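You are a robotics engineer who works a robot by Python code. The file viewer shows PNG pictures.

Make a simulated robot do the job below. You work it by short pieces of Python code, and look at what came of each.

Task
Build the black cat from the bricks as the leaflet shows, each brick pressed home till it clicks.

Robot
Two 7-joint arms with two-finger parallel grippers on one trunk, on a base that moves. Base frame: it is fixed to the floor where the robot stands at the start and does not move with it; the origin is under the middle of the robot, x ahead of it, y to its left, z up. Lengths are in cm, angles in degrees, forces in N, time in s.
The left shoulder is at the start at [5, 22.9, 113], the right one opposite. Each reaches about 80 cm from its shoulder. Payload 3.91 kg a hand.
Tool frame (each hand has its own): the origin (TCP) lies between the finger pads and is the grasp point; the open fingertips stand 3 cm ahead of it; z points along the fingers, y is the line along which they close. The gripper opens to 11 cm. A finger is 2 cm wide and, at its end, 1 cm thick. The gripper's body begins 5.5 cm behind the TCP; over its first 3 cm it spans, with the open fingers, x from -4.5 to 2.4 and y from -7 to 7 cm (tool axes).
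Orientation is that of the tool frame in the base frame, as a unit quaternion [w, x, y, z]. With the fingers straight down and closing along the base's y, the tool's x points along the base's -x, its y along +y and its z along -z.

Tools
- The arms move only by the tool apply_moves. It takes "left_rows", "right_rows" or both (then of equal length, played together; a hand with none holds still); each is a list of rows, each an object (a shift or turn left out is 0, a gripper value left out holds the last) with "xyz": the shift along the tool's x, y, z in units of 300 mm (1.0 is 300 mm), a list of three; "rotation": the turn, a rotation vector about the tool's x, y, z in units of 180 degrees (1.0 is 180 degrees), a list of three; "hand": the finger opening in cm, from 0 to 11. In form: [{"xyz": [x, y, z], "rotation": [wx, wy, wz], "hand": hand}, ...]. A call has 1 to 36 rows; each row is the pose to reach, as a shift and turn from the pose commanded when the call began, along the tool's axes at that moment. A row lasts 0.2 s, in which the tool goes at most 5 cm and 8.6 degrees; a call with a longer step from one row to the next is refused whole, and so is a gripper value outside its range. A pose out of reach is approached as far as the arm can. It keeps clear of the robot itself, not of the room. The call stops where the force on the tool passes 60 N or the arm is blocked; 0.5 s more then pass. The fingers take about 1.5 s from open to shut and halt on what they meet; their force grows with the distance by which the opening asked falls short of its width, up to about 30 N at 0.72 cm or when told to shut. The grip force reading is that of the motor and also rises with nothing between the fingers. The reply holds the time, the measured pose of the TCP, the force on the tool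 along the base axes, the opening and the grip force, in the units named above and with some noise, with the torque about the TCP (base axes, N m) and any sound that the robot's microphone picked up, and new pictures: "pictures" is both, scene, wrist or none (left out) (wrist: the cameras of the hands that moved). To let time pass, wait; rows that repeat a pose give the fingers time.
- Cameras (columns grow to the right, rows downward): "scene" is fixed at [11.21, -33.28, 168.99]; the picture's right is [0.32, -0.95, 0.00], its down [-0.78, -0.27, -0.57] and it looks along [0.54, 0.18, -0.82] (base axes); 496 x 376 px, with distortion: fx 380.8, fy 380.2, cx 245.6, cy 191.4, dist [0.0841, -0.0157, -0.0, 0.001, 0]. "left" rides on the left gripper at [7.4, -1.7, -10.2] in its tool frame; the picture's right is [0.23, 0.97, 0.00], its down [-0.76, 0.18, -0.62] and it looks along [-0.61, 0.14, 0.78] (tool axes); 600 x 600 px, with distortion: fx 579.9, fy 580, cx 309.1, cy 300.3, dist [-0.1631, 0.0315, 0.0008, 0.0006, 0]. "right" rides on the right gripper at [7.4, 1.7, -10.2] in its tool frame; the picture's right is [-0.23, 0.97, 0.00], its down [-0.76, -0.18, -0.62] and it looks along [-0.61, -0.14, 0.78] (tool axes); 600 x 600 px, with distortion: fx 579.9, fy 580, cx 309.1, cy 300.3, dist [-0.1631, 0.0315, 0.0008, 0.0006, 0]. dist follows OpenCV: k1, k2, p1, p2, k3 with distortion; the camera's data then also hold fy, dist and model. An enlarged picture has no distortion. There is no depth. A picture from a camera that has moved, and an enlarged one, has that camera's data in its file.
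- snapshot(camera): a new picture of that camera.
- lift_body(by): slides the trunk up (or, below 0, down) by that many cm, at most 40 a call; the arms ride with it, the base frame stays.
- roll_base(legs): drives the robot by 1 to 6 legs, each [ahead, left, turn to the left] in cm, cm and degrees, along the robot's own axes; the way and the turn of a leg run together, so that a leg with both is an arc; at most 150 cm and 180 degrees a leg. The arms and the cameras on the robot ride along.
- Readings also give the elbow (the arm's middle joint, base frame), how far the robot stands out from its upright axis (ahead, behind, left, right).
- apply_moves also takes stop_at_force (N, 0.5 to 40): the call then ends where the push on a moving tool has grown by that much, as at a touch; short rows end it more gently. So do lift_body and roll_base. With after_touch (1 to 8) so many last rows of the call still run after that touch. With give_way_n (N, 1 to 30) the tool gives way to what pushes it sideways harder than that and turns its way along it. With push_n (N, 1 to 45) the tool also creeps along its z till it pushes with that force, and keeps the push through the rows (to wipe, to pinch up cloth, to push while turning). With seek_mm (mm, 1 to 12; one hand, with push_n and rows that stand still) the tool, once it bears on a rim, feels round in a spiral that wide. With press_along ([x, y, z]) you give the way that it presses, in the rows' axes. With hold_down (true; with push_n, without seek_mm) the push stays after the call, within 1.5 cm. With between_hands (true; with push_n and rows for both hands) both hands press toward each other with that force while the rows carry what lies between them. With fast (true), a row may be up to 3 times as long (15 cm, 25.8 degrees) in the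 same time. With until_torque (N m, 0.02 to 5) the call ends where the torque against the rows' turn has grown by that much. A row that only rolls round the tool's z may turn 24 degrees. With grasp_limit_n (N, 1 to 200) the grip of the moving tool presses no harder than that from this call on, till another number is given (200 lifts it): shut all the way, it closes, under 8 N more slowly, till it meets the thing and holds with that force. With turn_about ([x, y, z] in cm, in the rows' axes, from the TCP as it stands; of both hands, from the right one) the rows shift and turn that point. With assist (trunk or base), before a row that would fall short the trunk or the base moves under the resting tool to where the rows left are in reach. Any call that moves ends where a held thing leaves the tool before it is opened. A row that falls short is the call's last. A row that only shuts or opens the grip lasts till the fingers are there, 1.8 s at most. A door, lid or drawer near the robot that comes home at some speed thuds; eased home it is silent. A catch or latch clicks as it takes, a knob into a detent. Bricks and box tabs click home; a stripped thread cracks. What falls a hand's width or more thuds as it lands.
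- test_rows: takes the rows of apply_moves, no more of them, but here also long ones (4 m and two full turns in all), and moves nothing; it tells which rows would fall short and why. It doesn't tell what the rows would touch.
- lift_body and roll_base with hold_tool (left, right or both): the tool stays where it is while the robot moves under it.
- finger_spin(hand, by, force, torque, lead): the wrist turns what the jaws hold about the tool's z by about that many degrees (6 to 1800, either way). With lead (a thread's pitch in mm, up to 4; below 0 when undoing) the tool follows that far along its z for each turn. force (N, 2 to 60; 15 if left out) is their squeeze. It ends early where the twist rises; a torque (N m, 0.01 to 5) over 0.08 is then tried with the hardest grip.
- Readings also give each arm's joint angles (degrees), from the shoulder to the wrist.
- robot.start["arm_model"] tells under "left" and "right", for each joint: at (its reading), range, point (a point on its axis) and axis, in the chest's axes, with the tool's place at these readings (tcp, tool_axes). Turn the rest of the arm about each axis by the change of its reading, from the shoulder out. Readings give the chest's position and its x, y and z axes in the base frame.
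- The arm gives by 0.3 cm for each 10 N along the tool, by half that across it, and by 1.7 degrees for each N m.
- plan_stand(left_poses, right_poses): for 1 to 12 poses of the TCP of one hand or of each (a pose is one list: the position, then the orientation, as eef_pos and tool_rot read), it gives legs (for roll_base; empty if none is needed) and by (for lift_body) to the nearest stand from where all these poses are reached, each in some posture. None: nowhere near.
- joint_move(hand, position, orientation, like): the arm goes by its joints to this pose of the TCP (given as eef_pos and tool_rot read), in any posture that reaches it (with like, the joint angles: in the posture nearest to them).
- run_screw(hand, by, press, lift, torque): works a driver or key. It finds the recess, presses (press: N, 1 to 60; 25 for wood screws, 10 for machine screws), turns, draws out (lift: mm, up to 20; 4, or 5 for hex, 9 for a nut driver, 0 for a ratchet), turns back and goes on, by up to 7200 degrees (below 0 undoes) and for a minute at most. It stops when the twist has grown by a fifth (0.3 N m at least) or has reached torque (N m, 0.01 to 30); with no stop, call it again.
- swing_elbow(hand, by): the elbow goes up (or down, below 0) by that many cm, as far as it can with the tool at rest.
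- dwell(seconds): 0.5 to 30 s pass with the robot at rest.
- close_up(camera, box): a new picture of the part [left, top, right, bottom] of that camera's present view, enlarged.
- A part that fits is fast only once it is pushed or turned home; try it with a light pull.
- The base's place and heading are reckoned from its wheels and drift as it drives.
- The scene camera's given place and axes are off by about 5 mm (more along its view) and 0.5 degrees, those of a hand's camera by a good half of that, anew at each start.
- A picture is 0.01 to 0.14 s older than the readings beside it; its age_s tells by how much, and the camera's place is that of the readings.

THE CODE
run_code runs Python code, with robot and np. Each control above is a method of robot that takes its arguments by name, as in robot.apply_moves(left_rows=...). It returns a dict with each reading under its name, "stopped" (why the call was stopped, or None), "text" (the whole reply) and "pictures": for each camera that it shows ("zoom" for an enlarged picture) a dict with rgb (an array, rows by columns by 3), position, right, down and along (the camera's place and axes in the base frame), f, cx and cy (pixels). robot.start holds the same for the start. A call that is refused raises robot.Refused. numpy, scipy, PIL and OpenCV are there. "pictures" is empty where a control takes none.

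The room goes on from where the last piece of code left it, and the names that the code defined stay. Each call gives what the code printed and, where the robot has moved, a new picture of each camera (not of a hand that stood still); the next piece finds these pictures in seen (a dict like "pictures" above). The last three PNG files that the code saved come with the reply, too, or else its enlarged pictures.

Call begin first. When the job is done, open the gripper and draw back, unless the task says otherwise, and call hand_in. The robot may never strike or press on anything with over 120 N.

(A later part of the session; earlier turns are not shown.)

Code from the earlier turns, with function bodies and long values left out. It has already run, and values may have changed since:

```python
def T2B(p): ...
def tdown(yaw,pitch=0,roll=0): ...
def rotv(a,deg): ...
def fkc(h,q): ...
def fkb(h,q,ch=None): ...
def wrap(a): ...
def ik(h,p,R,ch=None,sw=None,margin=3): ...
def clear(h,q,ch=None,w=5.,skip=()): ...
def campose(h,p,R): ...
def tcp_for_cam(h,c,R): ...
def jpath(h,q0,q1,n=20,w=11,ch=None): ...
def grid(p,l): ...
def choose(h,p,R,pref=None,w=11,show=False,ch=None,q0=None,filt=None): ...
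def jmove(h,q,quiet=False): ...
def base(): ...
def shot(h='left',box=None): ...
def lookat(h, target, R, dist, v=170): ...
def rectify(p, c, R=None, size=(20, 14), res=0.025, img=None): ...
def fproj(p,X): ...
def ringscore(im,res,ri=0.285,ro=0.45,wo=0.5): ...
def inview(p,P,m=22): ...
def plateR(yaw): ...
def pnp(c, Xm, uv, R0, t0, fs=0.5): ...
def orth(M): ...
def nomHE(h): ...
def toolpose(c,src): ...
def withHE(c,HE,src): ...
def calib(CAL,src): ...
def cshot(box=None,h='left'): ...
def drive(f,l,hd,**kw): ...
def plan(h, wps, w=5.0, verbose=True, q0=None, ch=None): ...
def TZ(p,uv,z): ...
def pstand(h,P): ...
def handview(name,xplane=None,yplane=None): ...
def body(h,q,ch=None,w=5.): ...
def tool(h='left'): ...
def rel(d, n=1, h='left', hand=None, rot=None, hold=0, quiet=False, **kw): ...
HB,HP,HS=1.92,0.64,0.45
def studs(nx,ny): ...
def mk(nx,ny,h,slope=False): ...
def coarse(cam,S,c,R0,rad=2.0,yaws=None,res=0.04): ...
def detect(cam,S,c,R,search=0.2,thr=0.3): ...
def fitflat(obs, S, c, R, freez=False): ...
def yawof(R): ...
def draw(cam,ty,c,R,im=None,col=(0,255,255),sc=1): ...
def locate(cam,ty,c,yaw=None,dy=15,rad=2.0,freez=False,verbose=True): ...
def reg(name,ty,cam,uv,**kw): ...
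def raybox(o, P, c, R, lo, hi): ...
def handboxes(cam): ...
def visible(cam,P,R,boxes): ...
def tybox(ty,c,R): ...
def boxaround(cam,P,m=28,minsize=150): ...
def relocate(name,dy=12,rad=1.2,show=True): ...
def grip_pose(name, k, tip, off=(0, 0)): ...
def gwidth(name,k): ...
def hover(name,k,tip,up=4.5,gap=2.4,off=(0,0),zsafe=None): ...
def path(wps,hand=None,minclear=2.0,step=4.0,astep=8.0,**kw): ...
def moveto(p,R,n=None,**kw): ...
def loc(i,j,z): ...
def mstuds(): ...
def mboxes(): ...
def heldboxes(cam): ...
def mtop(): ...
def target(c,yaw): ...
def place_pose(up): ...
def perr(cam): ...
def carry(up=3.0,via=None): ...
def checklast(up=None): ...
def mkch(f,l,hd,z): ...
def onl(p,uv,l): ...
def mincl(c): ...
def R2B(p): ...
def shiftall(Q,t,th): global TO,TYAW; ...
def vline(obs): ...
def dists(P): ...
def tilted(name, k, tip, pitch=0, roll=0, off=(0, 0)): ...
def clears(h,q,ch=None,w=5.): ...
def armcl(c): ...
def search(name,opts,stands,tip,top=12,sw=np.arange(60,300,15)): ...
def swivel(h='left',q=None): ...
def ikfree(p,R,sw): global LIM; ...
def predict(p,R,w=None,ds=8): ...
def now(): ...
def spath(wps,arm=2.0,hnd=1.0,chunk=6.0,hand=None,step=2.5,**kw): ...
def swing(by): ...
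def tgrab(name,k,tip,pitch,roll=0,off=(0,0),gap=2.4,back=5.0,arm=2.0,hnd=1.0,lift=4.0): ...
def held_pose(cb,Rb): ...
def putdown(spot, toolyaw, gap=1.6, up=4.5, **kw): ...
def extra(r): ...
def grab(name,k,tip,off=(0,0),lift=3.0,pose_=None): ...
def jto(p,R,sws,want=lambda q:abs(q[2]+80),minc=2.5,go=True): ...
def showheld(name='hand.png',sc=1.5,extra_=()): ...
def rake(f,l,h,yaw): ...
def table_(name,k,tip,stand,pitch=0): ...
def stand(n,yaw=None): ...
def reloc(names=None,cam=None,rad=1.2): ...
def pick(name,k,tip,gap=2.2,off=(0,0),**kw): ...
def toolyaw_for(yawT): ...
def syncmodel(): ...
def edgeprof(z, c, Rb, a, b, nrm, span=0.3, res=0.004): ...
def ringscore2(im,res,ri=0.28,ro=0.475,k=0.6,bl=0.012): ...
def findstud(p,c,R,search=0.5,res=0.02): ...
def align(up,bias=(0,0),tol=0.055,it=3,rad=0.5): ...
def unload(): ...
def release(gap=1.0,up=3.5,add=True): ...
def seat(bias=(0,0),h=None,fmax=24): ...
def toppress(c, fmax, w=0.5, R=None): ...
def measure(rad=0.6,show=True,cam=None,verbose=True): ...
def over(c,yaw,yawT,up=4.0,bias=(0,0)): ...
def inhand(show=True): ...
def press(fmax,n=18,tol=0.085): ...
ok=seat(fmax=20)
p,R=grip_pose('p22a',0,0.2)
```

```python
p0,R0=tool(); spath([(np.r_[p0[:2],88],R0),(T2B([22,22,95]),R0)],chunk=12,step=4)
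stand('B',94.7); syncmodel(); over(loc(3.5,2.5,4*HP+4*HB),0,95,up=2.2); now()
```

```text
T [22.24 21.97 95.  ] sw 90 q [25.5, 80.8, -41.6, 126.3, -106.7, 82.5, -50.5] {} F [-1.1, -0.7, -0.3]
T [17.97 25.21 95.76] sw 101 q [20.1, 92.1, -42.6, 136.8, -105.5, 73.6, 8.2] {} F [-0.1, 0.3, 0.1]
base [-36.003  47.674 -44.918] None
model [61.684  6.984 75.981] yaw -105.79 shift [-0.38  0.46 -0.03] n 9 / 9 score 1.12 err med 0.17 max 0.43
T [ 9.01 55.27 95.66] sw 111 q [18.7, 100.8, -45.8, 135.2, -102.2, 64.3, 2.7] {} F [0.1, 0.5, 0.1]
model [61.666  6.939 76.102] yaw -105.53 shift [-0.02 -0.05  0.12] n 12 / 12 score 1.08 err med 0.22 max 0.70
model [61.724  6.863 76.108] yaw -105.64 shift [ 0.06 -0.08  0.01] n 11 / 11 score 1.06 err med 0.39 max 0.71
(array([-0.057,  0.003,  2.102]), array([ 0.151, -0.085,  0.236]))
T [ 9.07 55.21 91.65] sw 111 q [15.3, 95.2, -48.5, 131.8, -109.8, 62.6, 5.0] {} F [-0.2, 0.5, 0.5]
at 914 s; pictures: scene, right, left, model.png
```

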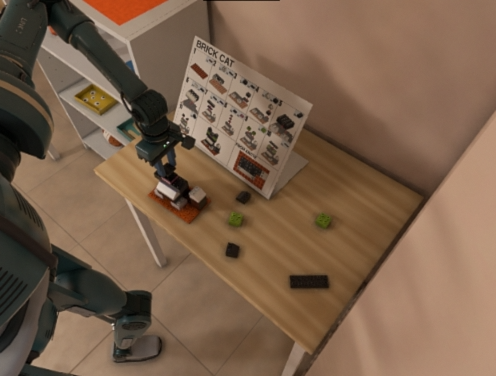

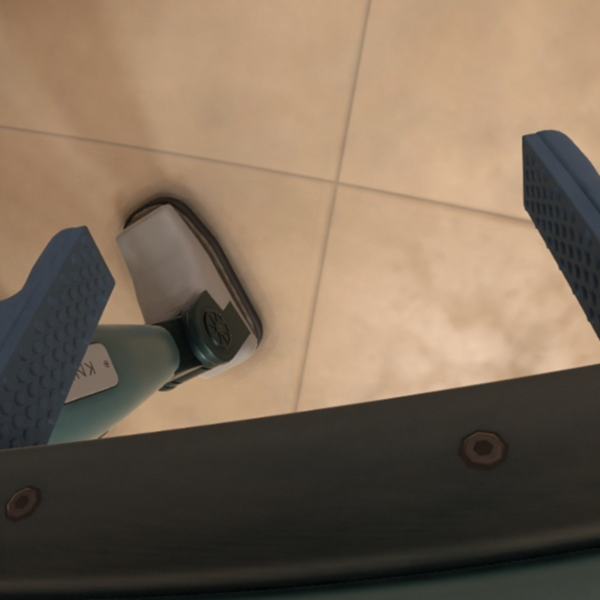

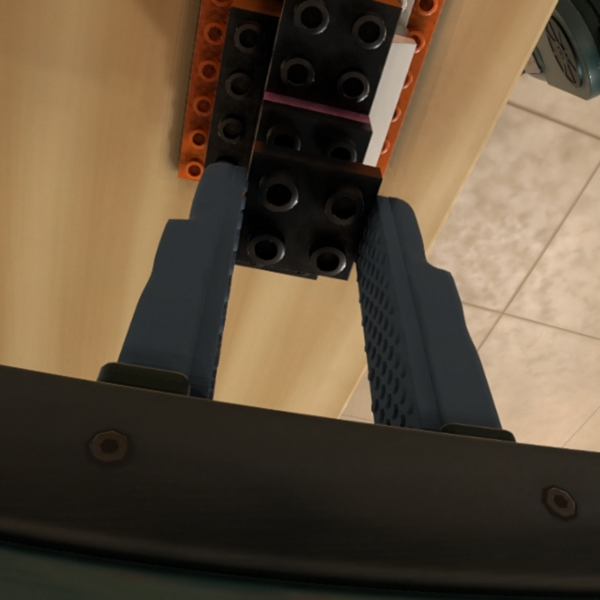

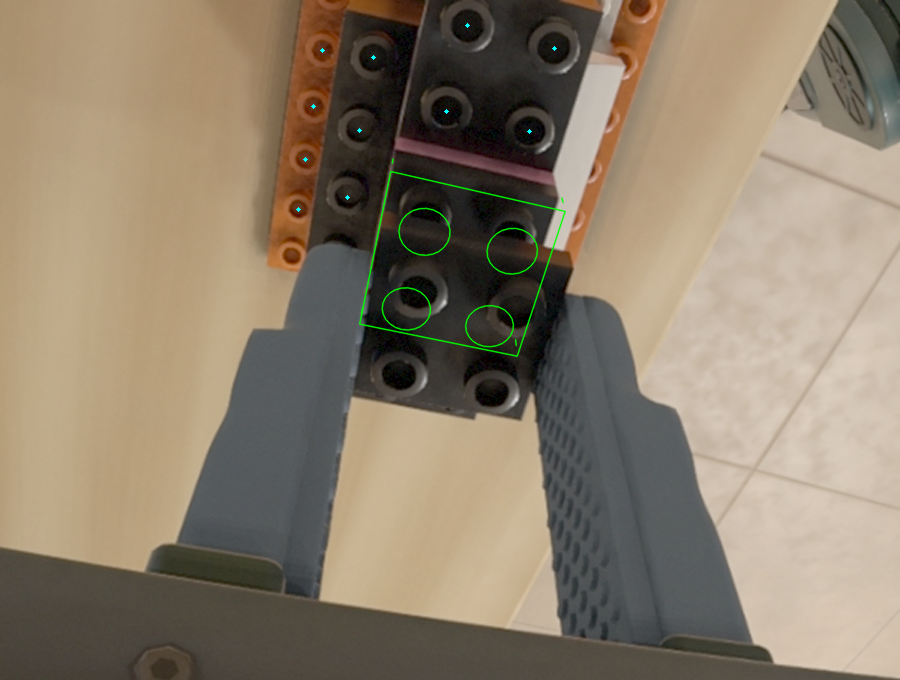

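```python
ok=seat(fmax=20); print(ok)
if ok: release(); checklast()
```

```text
off [-0.056  0.004  2.105] rot [ 0.15 -0.09  0.24] F [-0.2, 0.5, 0.5]
  off [ 0.033 -0.085  0.856] rot [-0.28  0.28 -0.21] F [0.1, -0.3, -0.7]
  off [-0.056  0.003  0.916] rot [-0.06  0.02  0.16] F [0.8, 0.0, 0.3]
  off [-0.033  0.014  0.916] rot [-0.02  0.02  0.25] F [-1.3, -1.3, -0.3]
touch [0.062 0.044 0.405] [-0.07  0.02  0.09]
[(89.88, 5.3), (89.92, 7.7), (89.93, 12.7), (89.87, 18.5), (89.86, 22.2)] F [0.7, 2.8, 22.2] no click
now [0.059 0.049 0.382] [ 0.144 -0.07  -0.12 ]
False
at 921 s; pictures: scene, left, model.png
```

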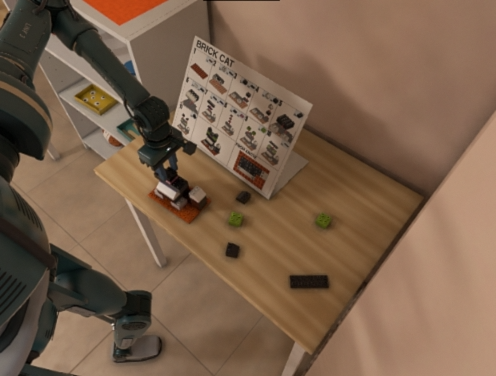

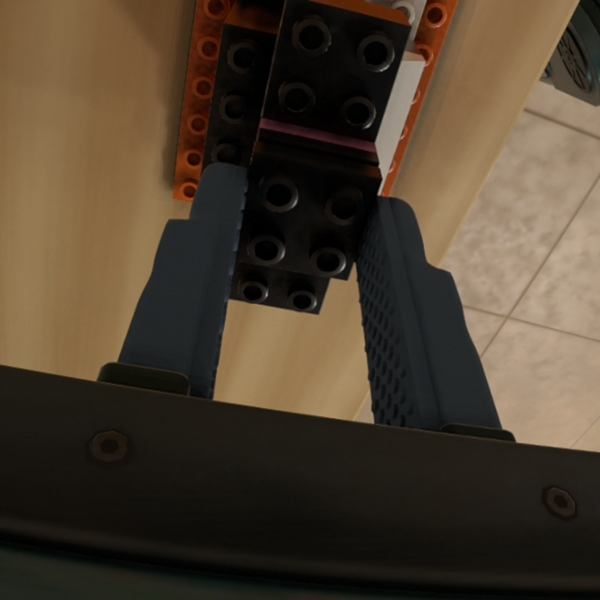

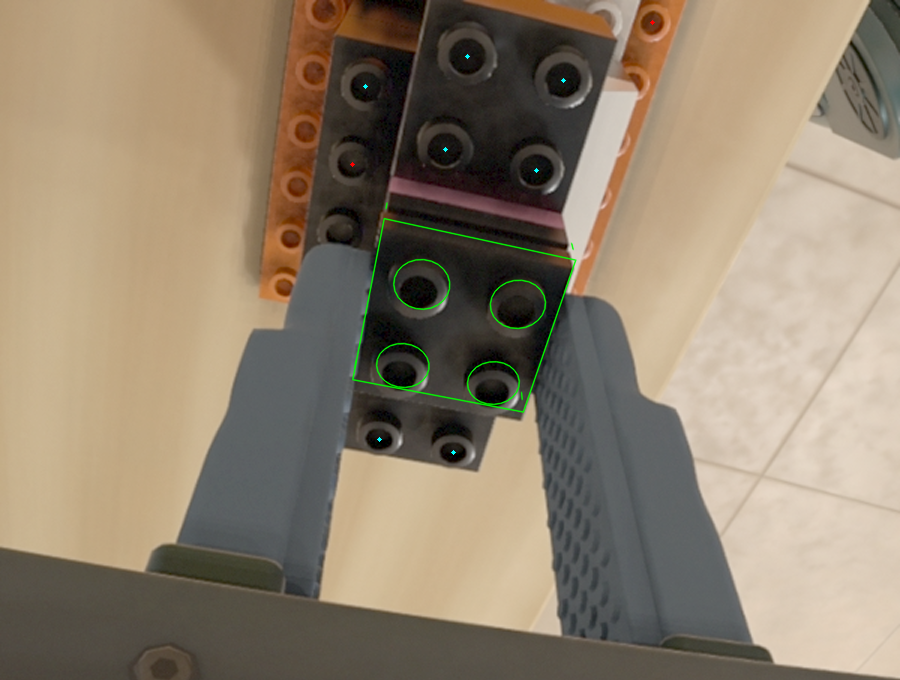

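```python
unload(); rel([0,0,0.45],2); inhand(); align(0.7,(-0.03,-0.01),tol=0.04,it=3); ok=press(20,tol=0.06); print(ok)
if ok: release(); checklast()
```

```text
z 90.29 F [-0.6, 0.3, 0.1] M [-0.01, 0.0, 0.02] w 3.08 g 30.4 None
in hand [ 0.017 -0.006  3.268] yaw 0.02 n 4 score 1.24 err 0.39 6dof tilt [0.687 0.221] c [-0.039 -0.001  3.328] e 0.18
  off [0.005 0.034 0.768] rot [-0.18 -0.2   0.26] F [-0.6, 0.3, 0.1]
  off [0.006 0.036 0.769] rot [-0.18 -0.2   0.28] F [-0.4, 0.3, 0.5]
  off [ 0.032 -0.001  0.781] rot [ 0.16 -0.02 -0.12] F [-0.4, 0.8, -0.9]
  off [-0.003  0.026  0.76 ] rot [-0.05 -0.03  0.04] F [0.4, 0.1, 0.4]
touch [-0.038 -0.013  0.267] [-0.02 -0.01  0.03]
  >> heard: click
[(89.74, 5.7), (89.74, 7.6), (89.72, 11.6), (89.4, 9.5), (89.37, 14.7)] F [-1.5, 3.0, 14.7] CLICK
now [-0.037 -0.012 -0.059] [ 0.138 -0.086 -0.031]
True
model [61.713  7.007 76.084] yaw -105.68 shift [-0.01 -0.    0.09] n 8 / 8 score 1.01 err med 0.43 max 0.78
last piece off [ 0.004 -0.012  0.02 ] yaw -0.03 n 4 err 0.02
at 931 s; pictures: scene, left, hand.png, model.png, check.png
```

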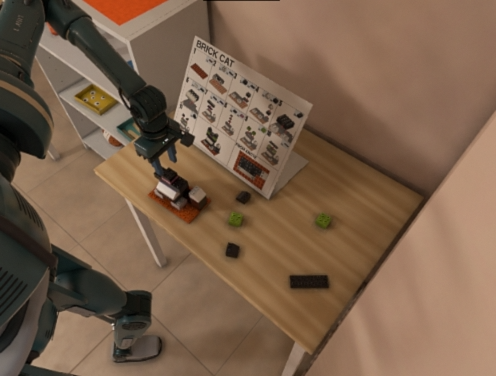

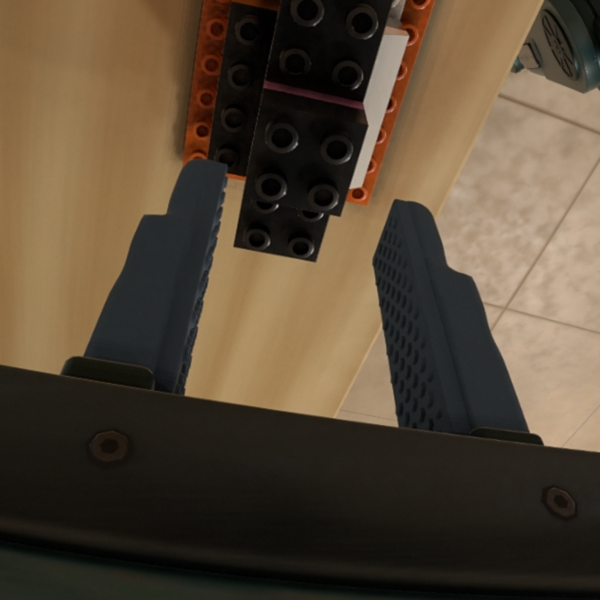

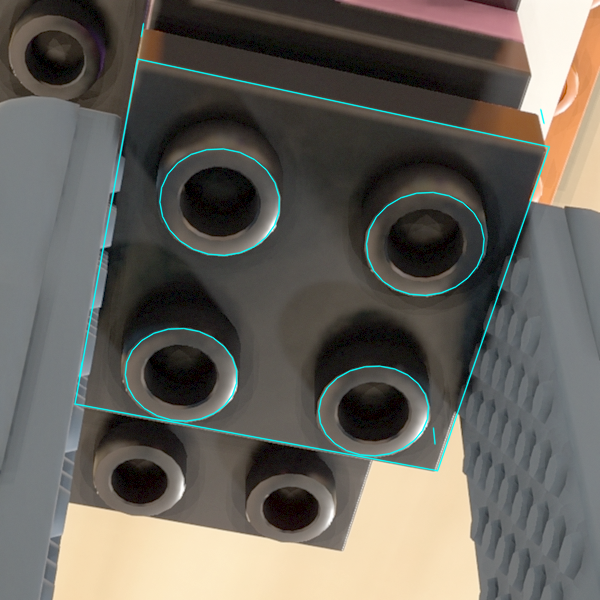

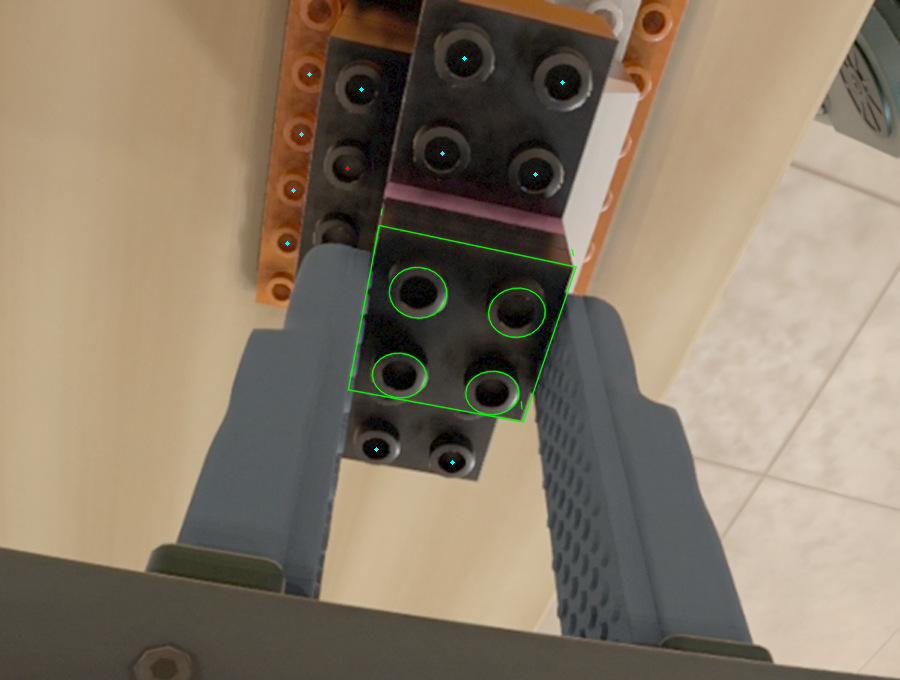

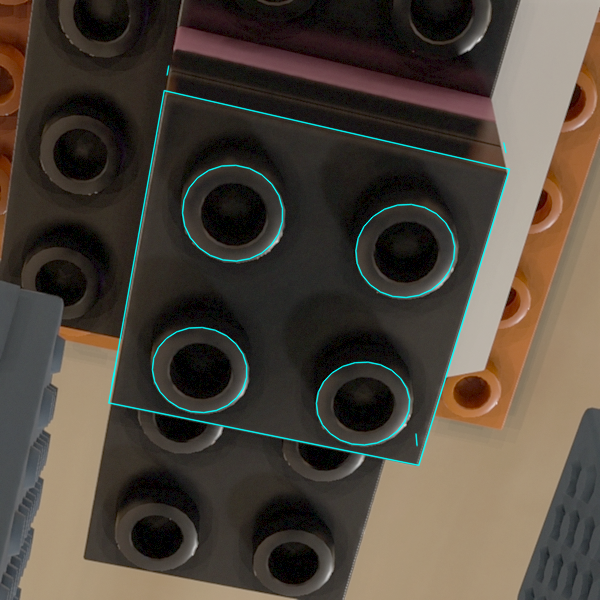

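```python
pick('greenA',0,0.6)
over(loc(1.5,2.5,2*HP+4*HB),0,95,up=3.2,bias=(-0.15,0)); now()
```

```text
tool yawT 24
T [13.41 35.88 84.19] sw 71 q [37.0, 47.9, -56.0, 97.7, -123.6, 85.1, -70.7] {} F [-0.3, 0.1, 0.7]
greenA T [14.58 36.27 76.  ] yawT 23.8 moved [0.27 0.08 0.  ] n 4 / 4 score 1.15 err max 0.37
z 79.65 F [0.9, -0.1, 0.8] M [0.01, 0.05, 0.0] w 3.04 g 30.2 None
expected [-0.032 -0.044  3.65 ] yaw -0.27
z 83.14 F [0.3, -0.3, 0.9] M [0.0, -0.03, 0.01] w 3.04 g 30.1 None
in hand [ 0.122 -0.018  3.674] yaw 0.02 n 4 score 1.03 err 0.39 6dof tilt [0.645 1.099] c [ 0.061 -0.04   3.709] e 0.10
T [ 8.81 58.69 92.6 ] sw 123 q [13.6, 105.1, -52.4, 133.4, -106.3, 52.8, 0.6] {} F [0.4, -0.7, 0.1]
model [61.705  6.989 76.12 ] yaw -105.46 shift [-0.01 -0.02  0.04] n 10 / 10 score 1.10 err med 0.40 max 0.68
model [61.68   6.933 76.099] yaw -105.63 shift [-0.03 -0.06 -0.02] n 8 / 8 score 1.12 err med 0.26 max 0.56
(array([-0.311, -0.174,  3.081]), array([-0.027, -0.293,  0.495]))
T [ 8.57 58.71 91.78] sw 123 q [13.0, 104.4, -53.5, 133.2, -108.0, 51.6, 1.9] {} F [-0.3, -0.3, 0.3]
at 947 s; pictures: scene, left, loc.png, hand.png, model.png
```

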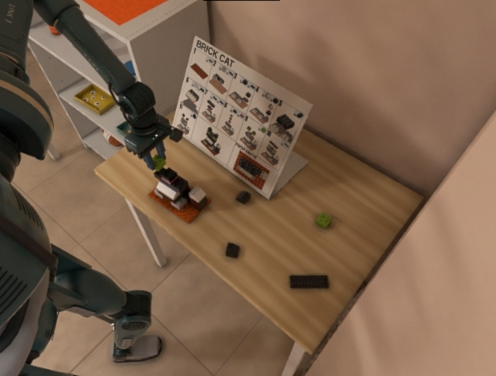

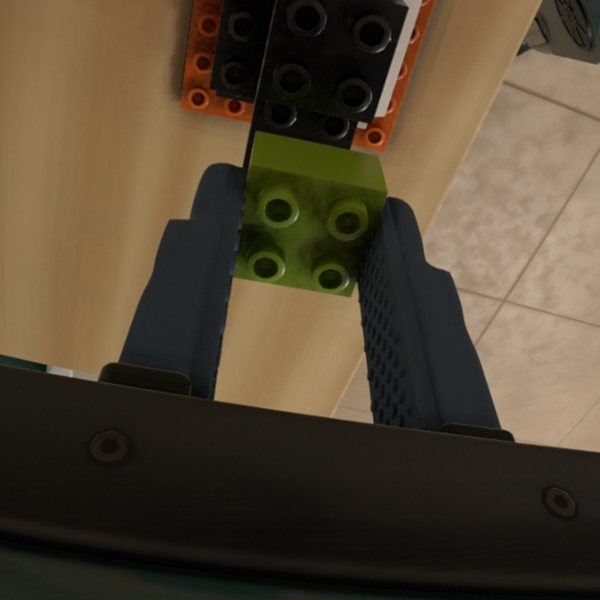

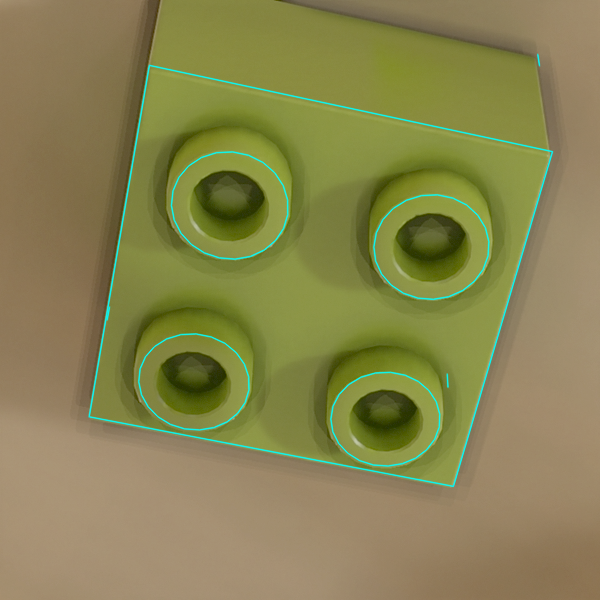

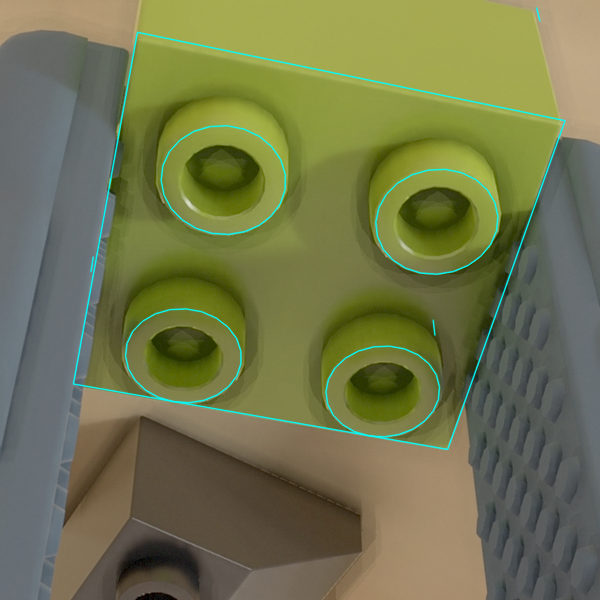

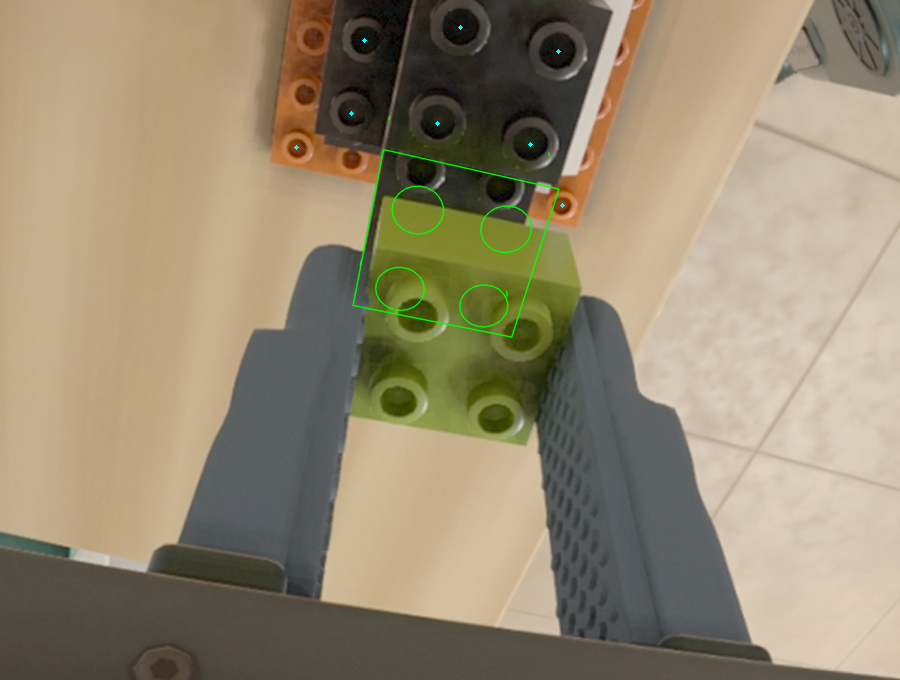

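```python
ok=seat(bias=(-0.17,0),fmax=20); print(ok)
if ok: release(); checklast()
```

```text
off [-0.313 -0.175  3.077] rot [-0.03 -0.29  0.49] F [-0.3, -0.3, 0.3]
  off [-0.188  0.007  2.797] rot [-0.23 -0.33  0.29] F [-0.1, 0.1, -0.5]
  off [-0.19   0.009  2.798] rot [-0.23 -0.33  0.23] F [-0.1, 0.1, -0.5]
  off [-0.245 -0.11   0.822] rot [-0.08 -0.23 -0.15] F [0.2, 0.4, 0.1]
  off [-0.247 -0.11   0.817] rot [-0.08 -0.23 -0.16] F [0.2, 0.4, 0.1]
  off [-0.058  0.026  0.782] rot [ 0.25  0.07 -0.09] F [-0.3, 0.1, -0.3]
touch [-0.064 -0.018  0.214] [ 0.33  0.08 -0.09]
  >> heard: click
[(88.96, 5.1), (88.91, 7.7), (88.88, 10.3), (88.66, 10.7), (88.62, 15.0), (88.6, 19.5)] F [0.3, 2.9, 19.5] CLICK
now [-0.044 -0.016 -0.073] [0.42  0.023 0.005]
True
model [61.81   7.001 76.045] yaw -105.52 shift [ 0.05 -0.01 -0.  ] n 9 / 9 score 1.14 err med 0.31 max 0.39
last piece off [-0.016 -0.018 -0.045] yaw 0.13 n 4 err 0.08
at 957 s; pictures: scene, left, model.png, check.png
```

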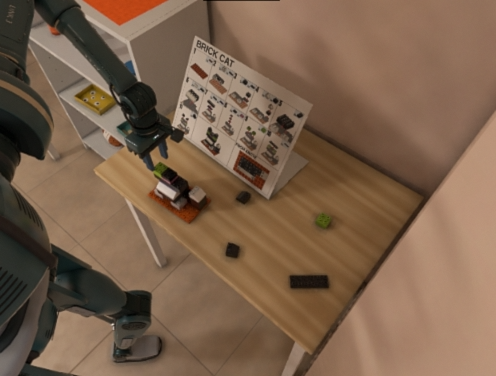

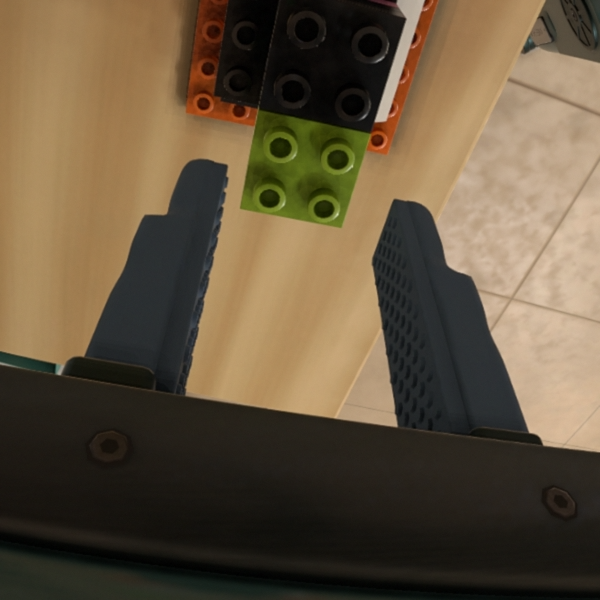

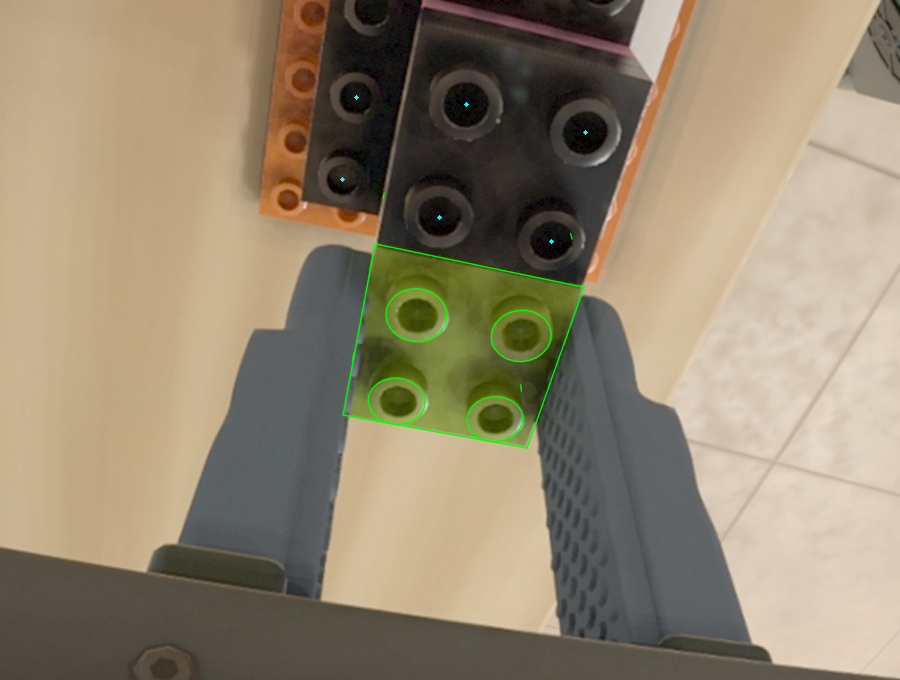

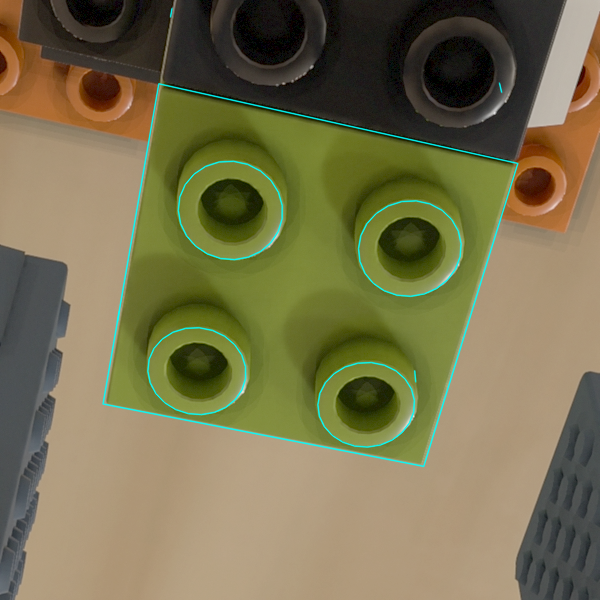

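```python
stand('R',70); reloc(); now()
p,R=grip_pose('greenB',0,0.6); print(predict(p,R,5.4), predict(p+[0,0,4.5]+R@[1.0,0,0],R,5.4))
pick('greenB',0,0.6)
```

```text
T [ 7.48 52.45 96.26] sw 102 q [15.0, 93.2, -37.1, 137.1, -104.3, 72.9, -17.2] {} F [-0.3, -0.2, 0.1]
base [-25.24   20.95  -44.836] None
slopeA [ 0.06 -0.17] 0.2 | slopeB [ 0.05 -0.05] -0.1 => drift [ 0.05 -0.11] turn -0.08
T [17.52 25.71 96.25] sw 102 q [15.1, 93.1, -37.1, 137.0, -104.2, 72.9, -17.2] {} F [0.0, -0.5, 0.0]
{} {}
tool yawT 95
T [30.43 16.85 83.99] sw 73 q [26.8, 55.5, -41.5, 93.1, -121.3, 83.0, -15.0] {} F [-0.2, -1.3, 0.6]
greenB T [30.37 17.9  76.  ] yawT 95.4 moved [0.07 0.09 0.  ] n 4 / 4 score 1.22 err max 0.13
z 79.68 F [-0.2, 0.5, -0.2] M [0.0, 0.0, -0.01] w 3.05 g 29.8 None
expected [0.029 0.083 3.68 ] yaw -0.22
z 83.00 F [-0.8, -0.2, -0.6] M [0.0, 0.03, 0.04] w 3.05 g 30.0 None
in hand [ 0.082 -0.006  3.706] yaw 0.09 n 4 score 1.05 err 0.36 6dof tilt [1.16  0.646] c [ 0.019 -0.018  3.745] e 0.09
at 971 s; pictures: scene, right, left, loc.png, hand.png
```

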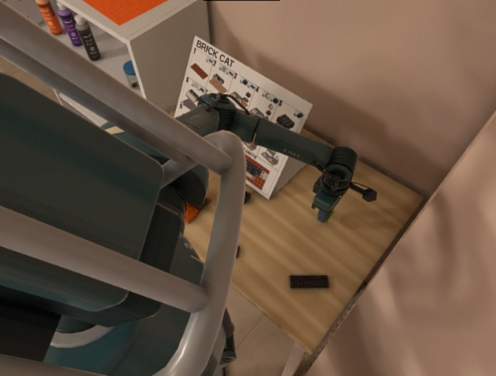

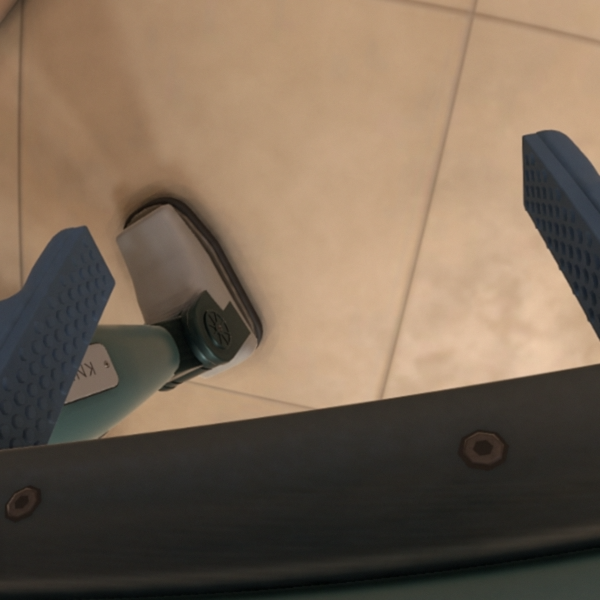

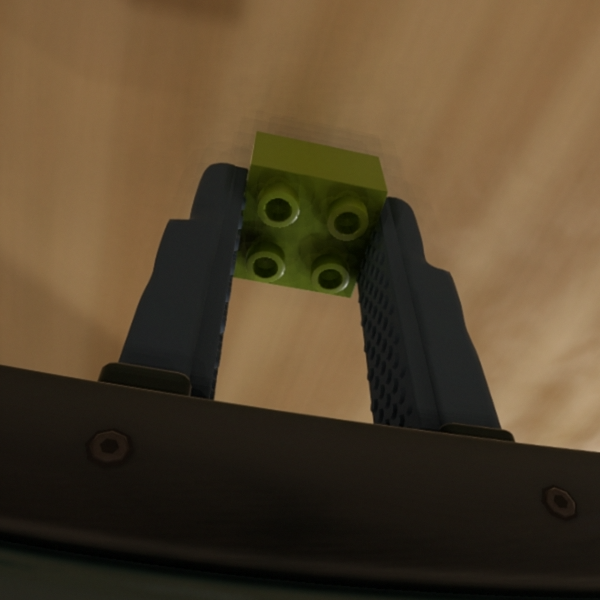

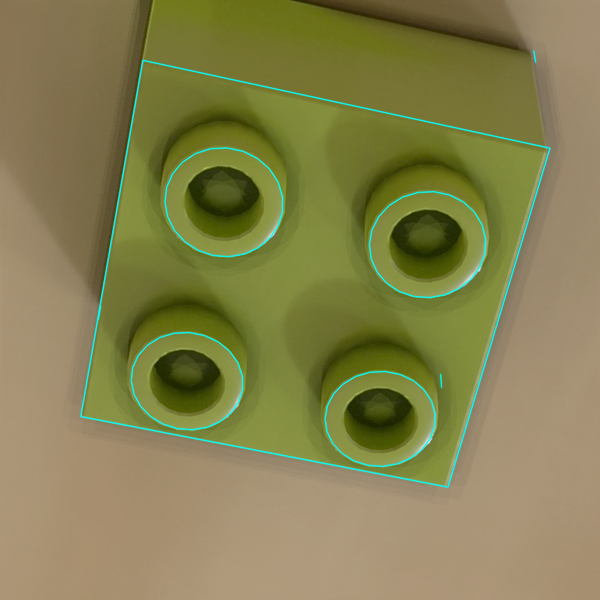

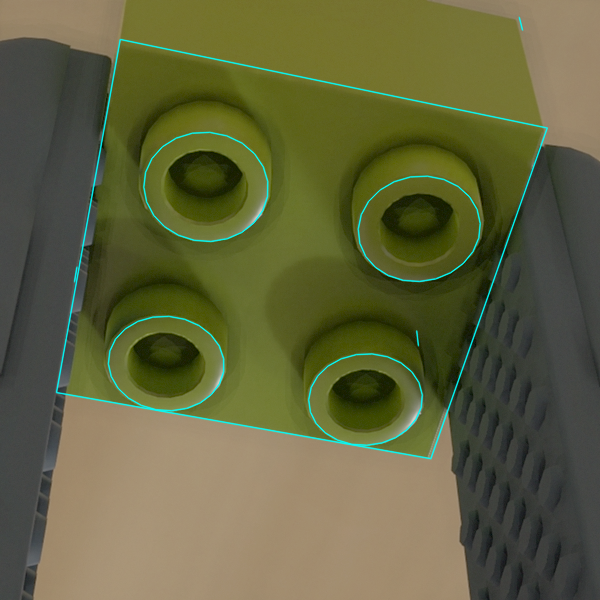

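```python
stand('B',94.7); syncmodel(); over(loc(5.5,2.5,2*HP+4*HB),0,95,up=3.2,bias=(0.17,0)); now()
```

```text
T [17.66 25.61 96.35] sw 101 q [13.8, 92.7, -35.3, 137.0, -104.3, 73.7, 7.5] {} F [-0.7, 0.2, -1.4]
base [-36.107  47.81  -44.352] None
model [61.803  7.394 75.996] yaw -105.60 shift [-0.09  0.51 -0.05] n 6 / 6 score 1.12 err med 0.08 max 0.14
T [ 9.41 51.95 96.42] sw 99 q [14.8, 90.9, -34.1, 133.2, -102.6, 75.2, 4.4] {} F [-0.7, 0.1, -0.1]
model [61.776  7.304 76.017] yaw -105.58 shift [-0.03 -0.09  0.02] n 16 / 16 score 1.04 err med 0.28 max 0.67
model [61.774  7.335 76.036] yaw -105.49 shift [-0.    0.03  0.02] n 13 / 13 score 1.10 err med 0.25 max 0.79
(array([0.078, 0.064, 3.15 ]), array([ 0.1  , -0.303, -0.145]))
T [ 9.5  52.05 91.79] sw 99 q [10.9, 86.1, -37.9, 129.7, -110.9, 71.6, 4.7] {} F [0.2, -0.7, 0.0]
at 980 s; pictures: scene, right, left, model.png
```

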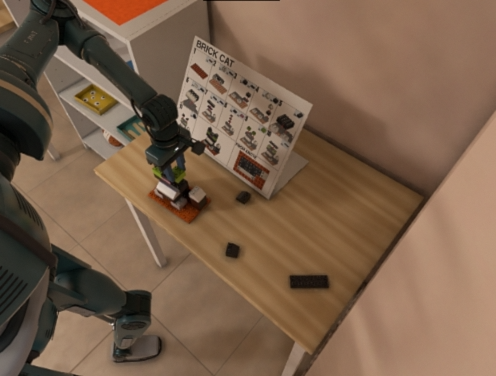

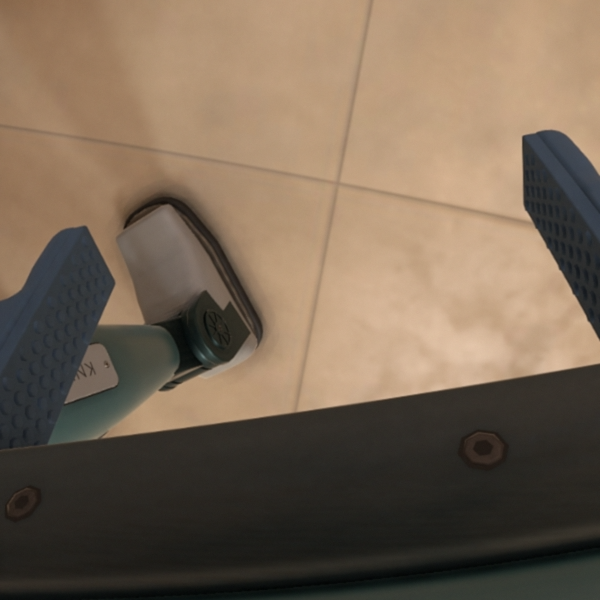

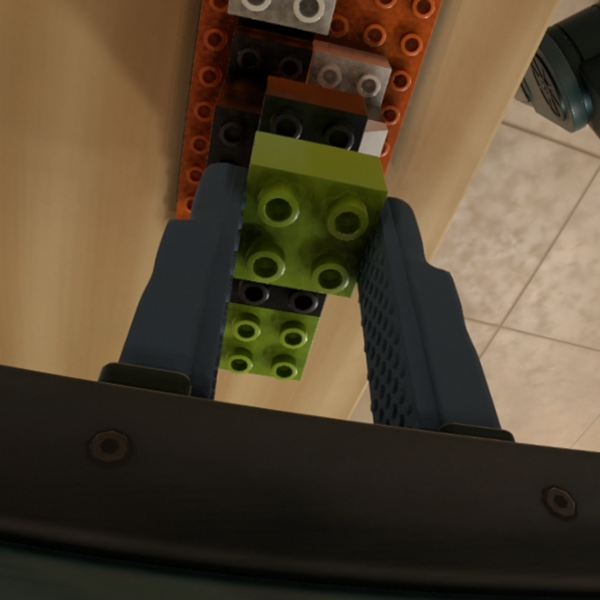

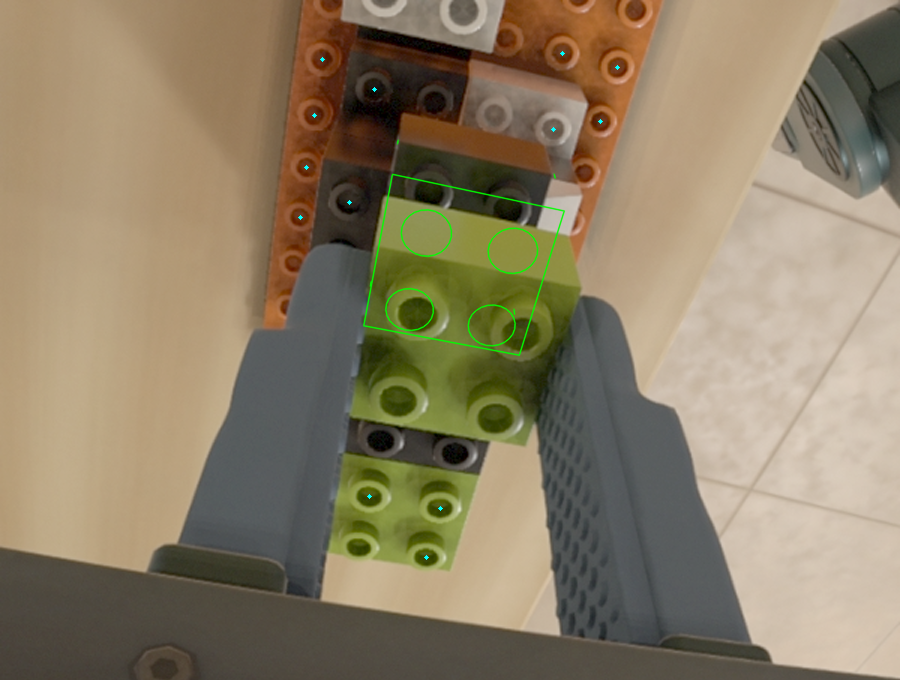

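```python
ok=seat(bias=(0.17,0),fmax=20); print(ok)
if ok: release(); checklast()
```

```text
off [0.076 0.064 3.146] rot [ 0.1  -0.3  -0.12] F [0.2, -0.7, 0.0]
  off [ 0.141 -0.032  2.698] rot [ 0.12 -0.24 -0.17] F [0.3, 0.3, -0.9]
  off [ 0.141 -0.032  2.698] rot [ 0.12 -0.24 -0.17] F [0.3, 0.3, -0.9]
  off [0.185 0.054 0.774] rot [ 0.19 -0.27 -0.16] F [0.1, 0.1, 0.7]
  off [0.187 0.056 0.776] rot [ 0.19 -0.27 -0.17] F [0.1, 0.1, 0.7]
  off [ 0.103 -0.     0.865] rot [-0.18  0.1  -0.09] F [-0.9, 0.1, 0.6]
  off [ 0.094 -0.007  0.866] rot [-0.18  0.1  -0.1 ] F [0.6, 1.1, -0.5]
  off [0.102 0.015 0.799] rot [0.11 0.22 0.15] F [-0.2, -0.2, -0.6]
touch [0.09  0.058 0.361] [0.09 0.22 0.14]
  off [ 0.166 -0.054  0.695] rot [0.11 0.19 0.12] F [-1.1, -0.5, 0.1]
  off [0.037 0.002 0.84 ] rot [0.17 0.28 0.13] F [-0.1, -0.1, 0.0]
touch [ 0.041 -0.02   0.358] [0.09 0.25 0.14]
[(89.05, 5.6), (89.03, 10.6), (89.02, 13.5), (89.02, 16.9), (89.02, 21.3)] F [0.6, 4.5, 21.3] no click
now [0.055 0.015 0.369] [0.2   0.557 0.124]
False
at 991 s; pictures: scene, left, model.png
```

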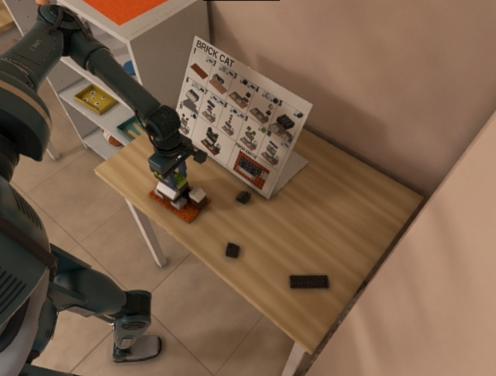

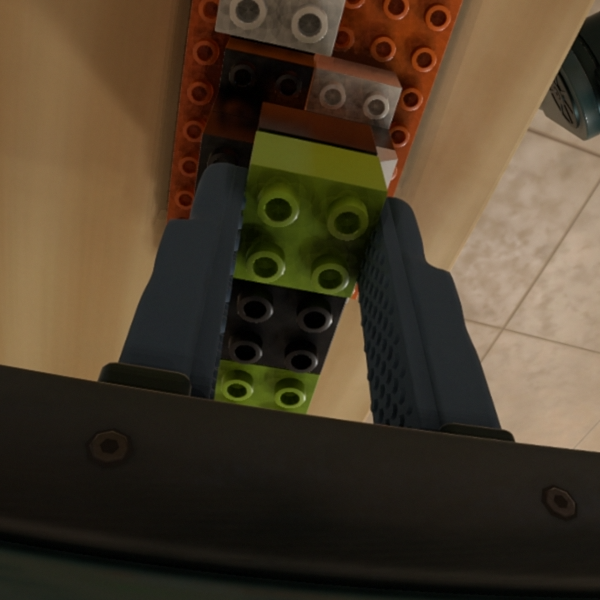

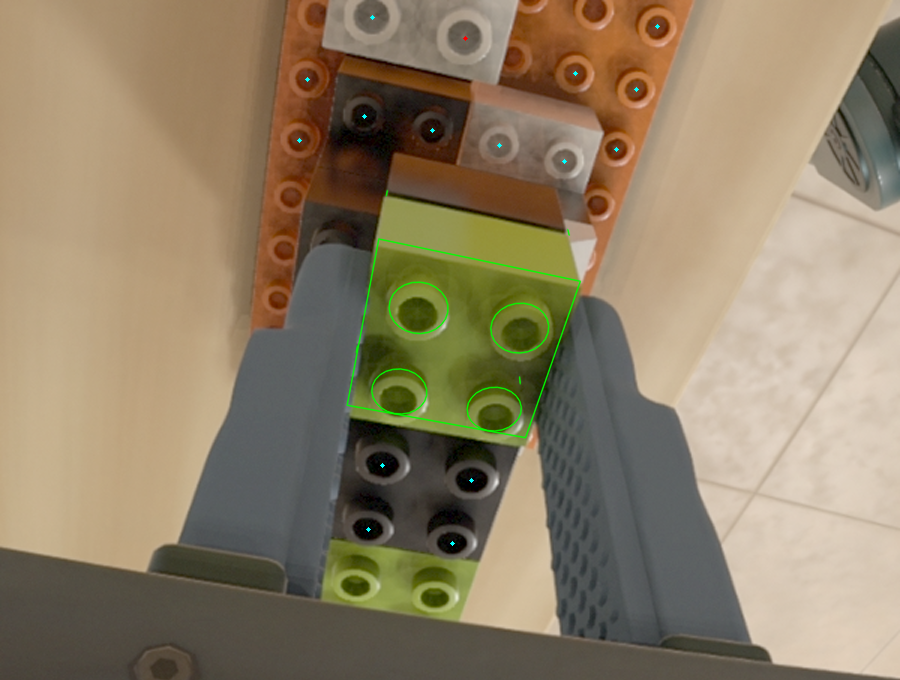

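```python
unload(); rel([0,0,0.4],2); inhand(); align(0.7,(-0.035,-0.005),tol=0.04,it=3); ok=press(20,tol=0.085); print(ok)
if ok: release(); checklast()
```

```text
z 89.18 F [0.4, 0.5, -0.3] M [-0.01, 0.03, -0.03] w 3.05 g 29.9 None
in hand [ 0.097 -0.01   3.691] yaw 0.07 n 4 score 1.15 err 0.37 6dof tilt [1.353 0.533] c [ 0.02  -0.016  3.74 ] e 0.05
  off [-0.022  0.114  0.592] rot [0.19 0.31 0.02] F [0.4, 0.5, -0.3]
  off [-0.018 -0.007  0.634] rot [0.14 0.3  0.02] F [-0.2, -0.2, -0.8]
touch [-0.021 -0.022  0.284] [ 0.18  0.31 -0.09]
  >> heard: click
[(88.86, 5.9), (88.85, 7.3), (88.64, 9.9), (88.52, 11.5), (88.53, 16.8)] F [1.2, 2.8, 16.8] CLICK
now [-0.011 -0.018 -0.025] [ 0.172 -0.21  -0.111]
True
model [61.864  7.306 75.98 ] yaw -105.19 shift [0.06 0.02 0.03] n 18 / 18 score 1.14 err med 0.27 max 0.73
last piece off [-0.008 -0.028  0.013] yaw -0.12 n 4 err 0.04
at 999 s; pictures: scene, left, hand.png, model.png, check.png
```

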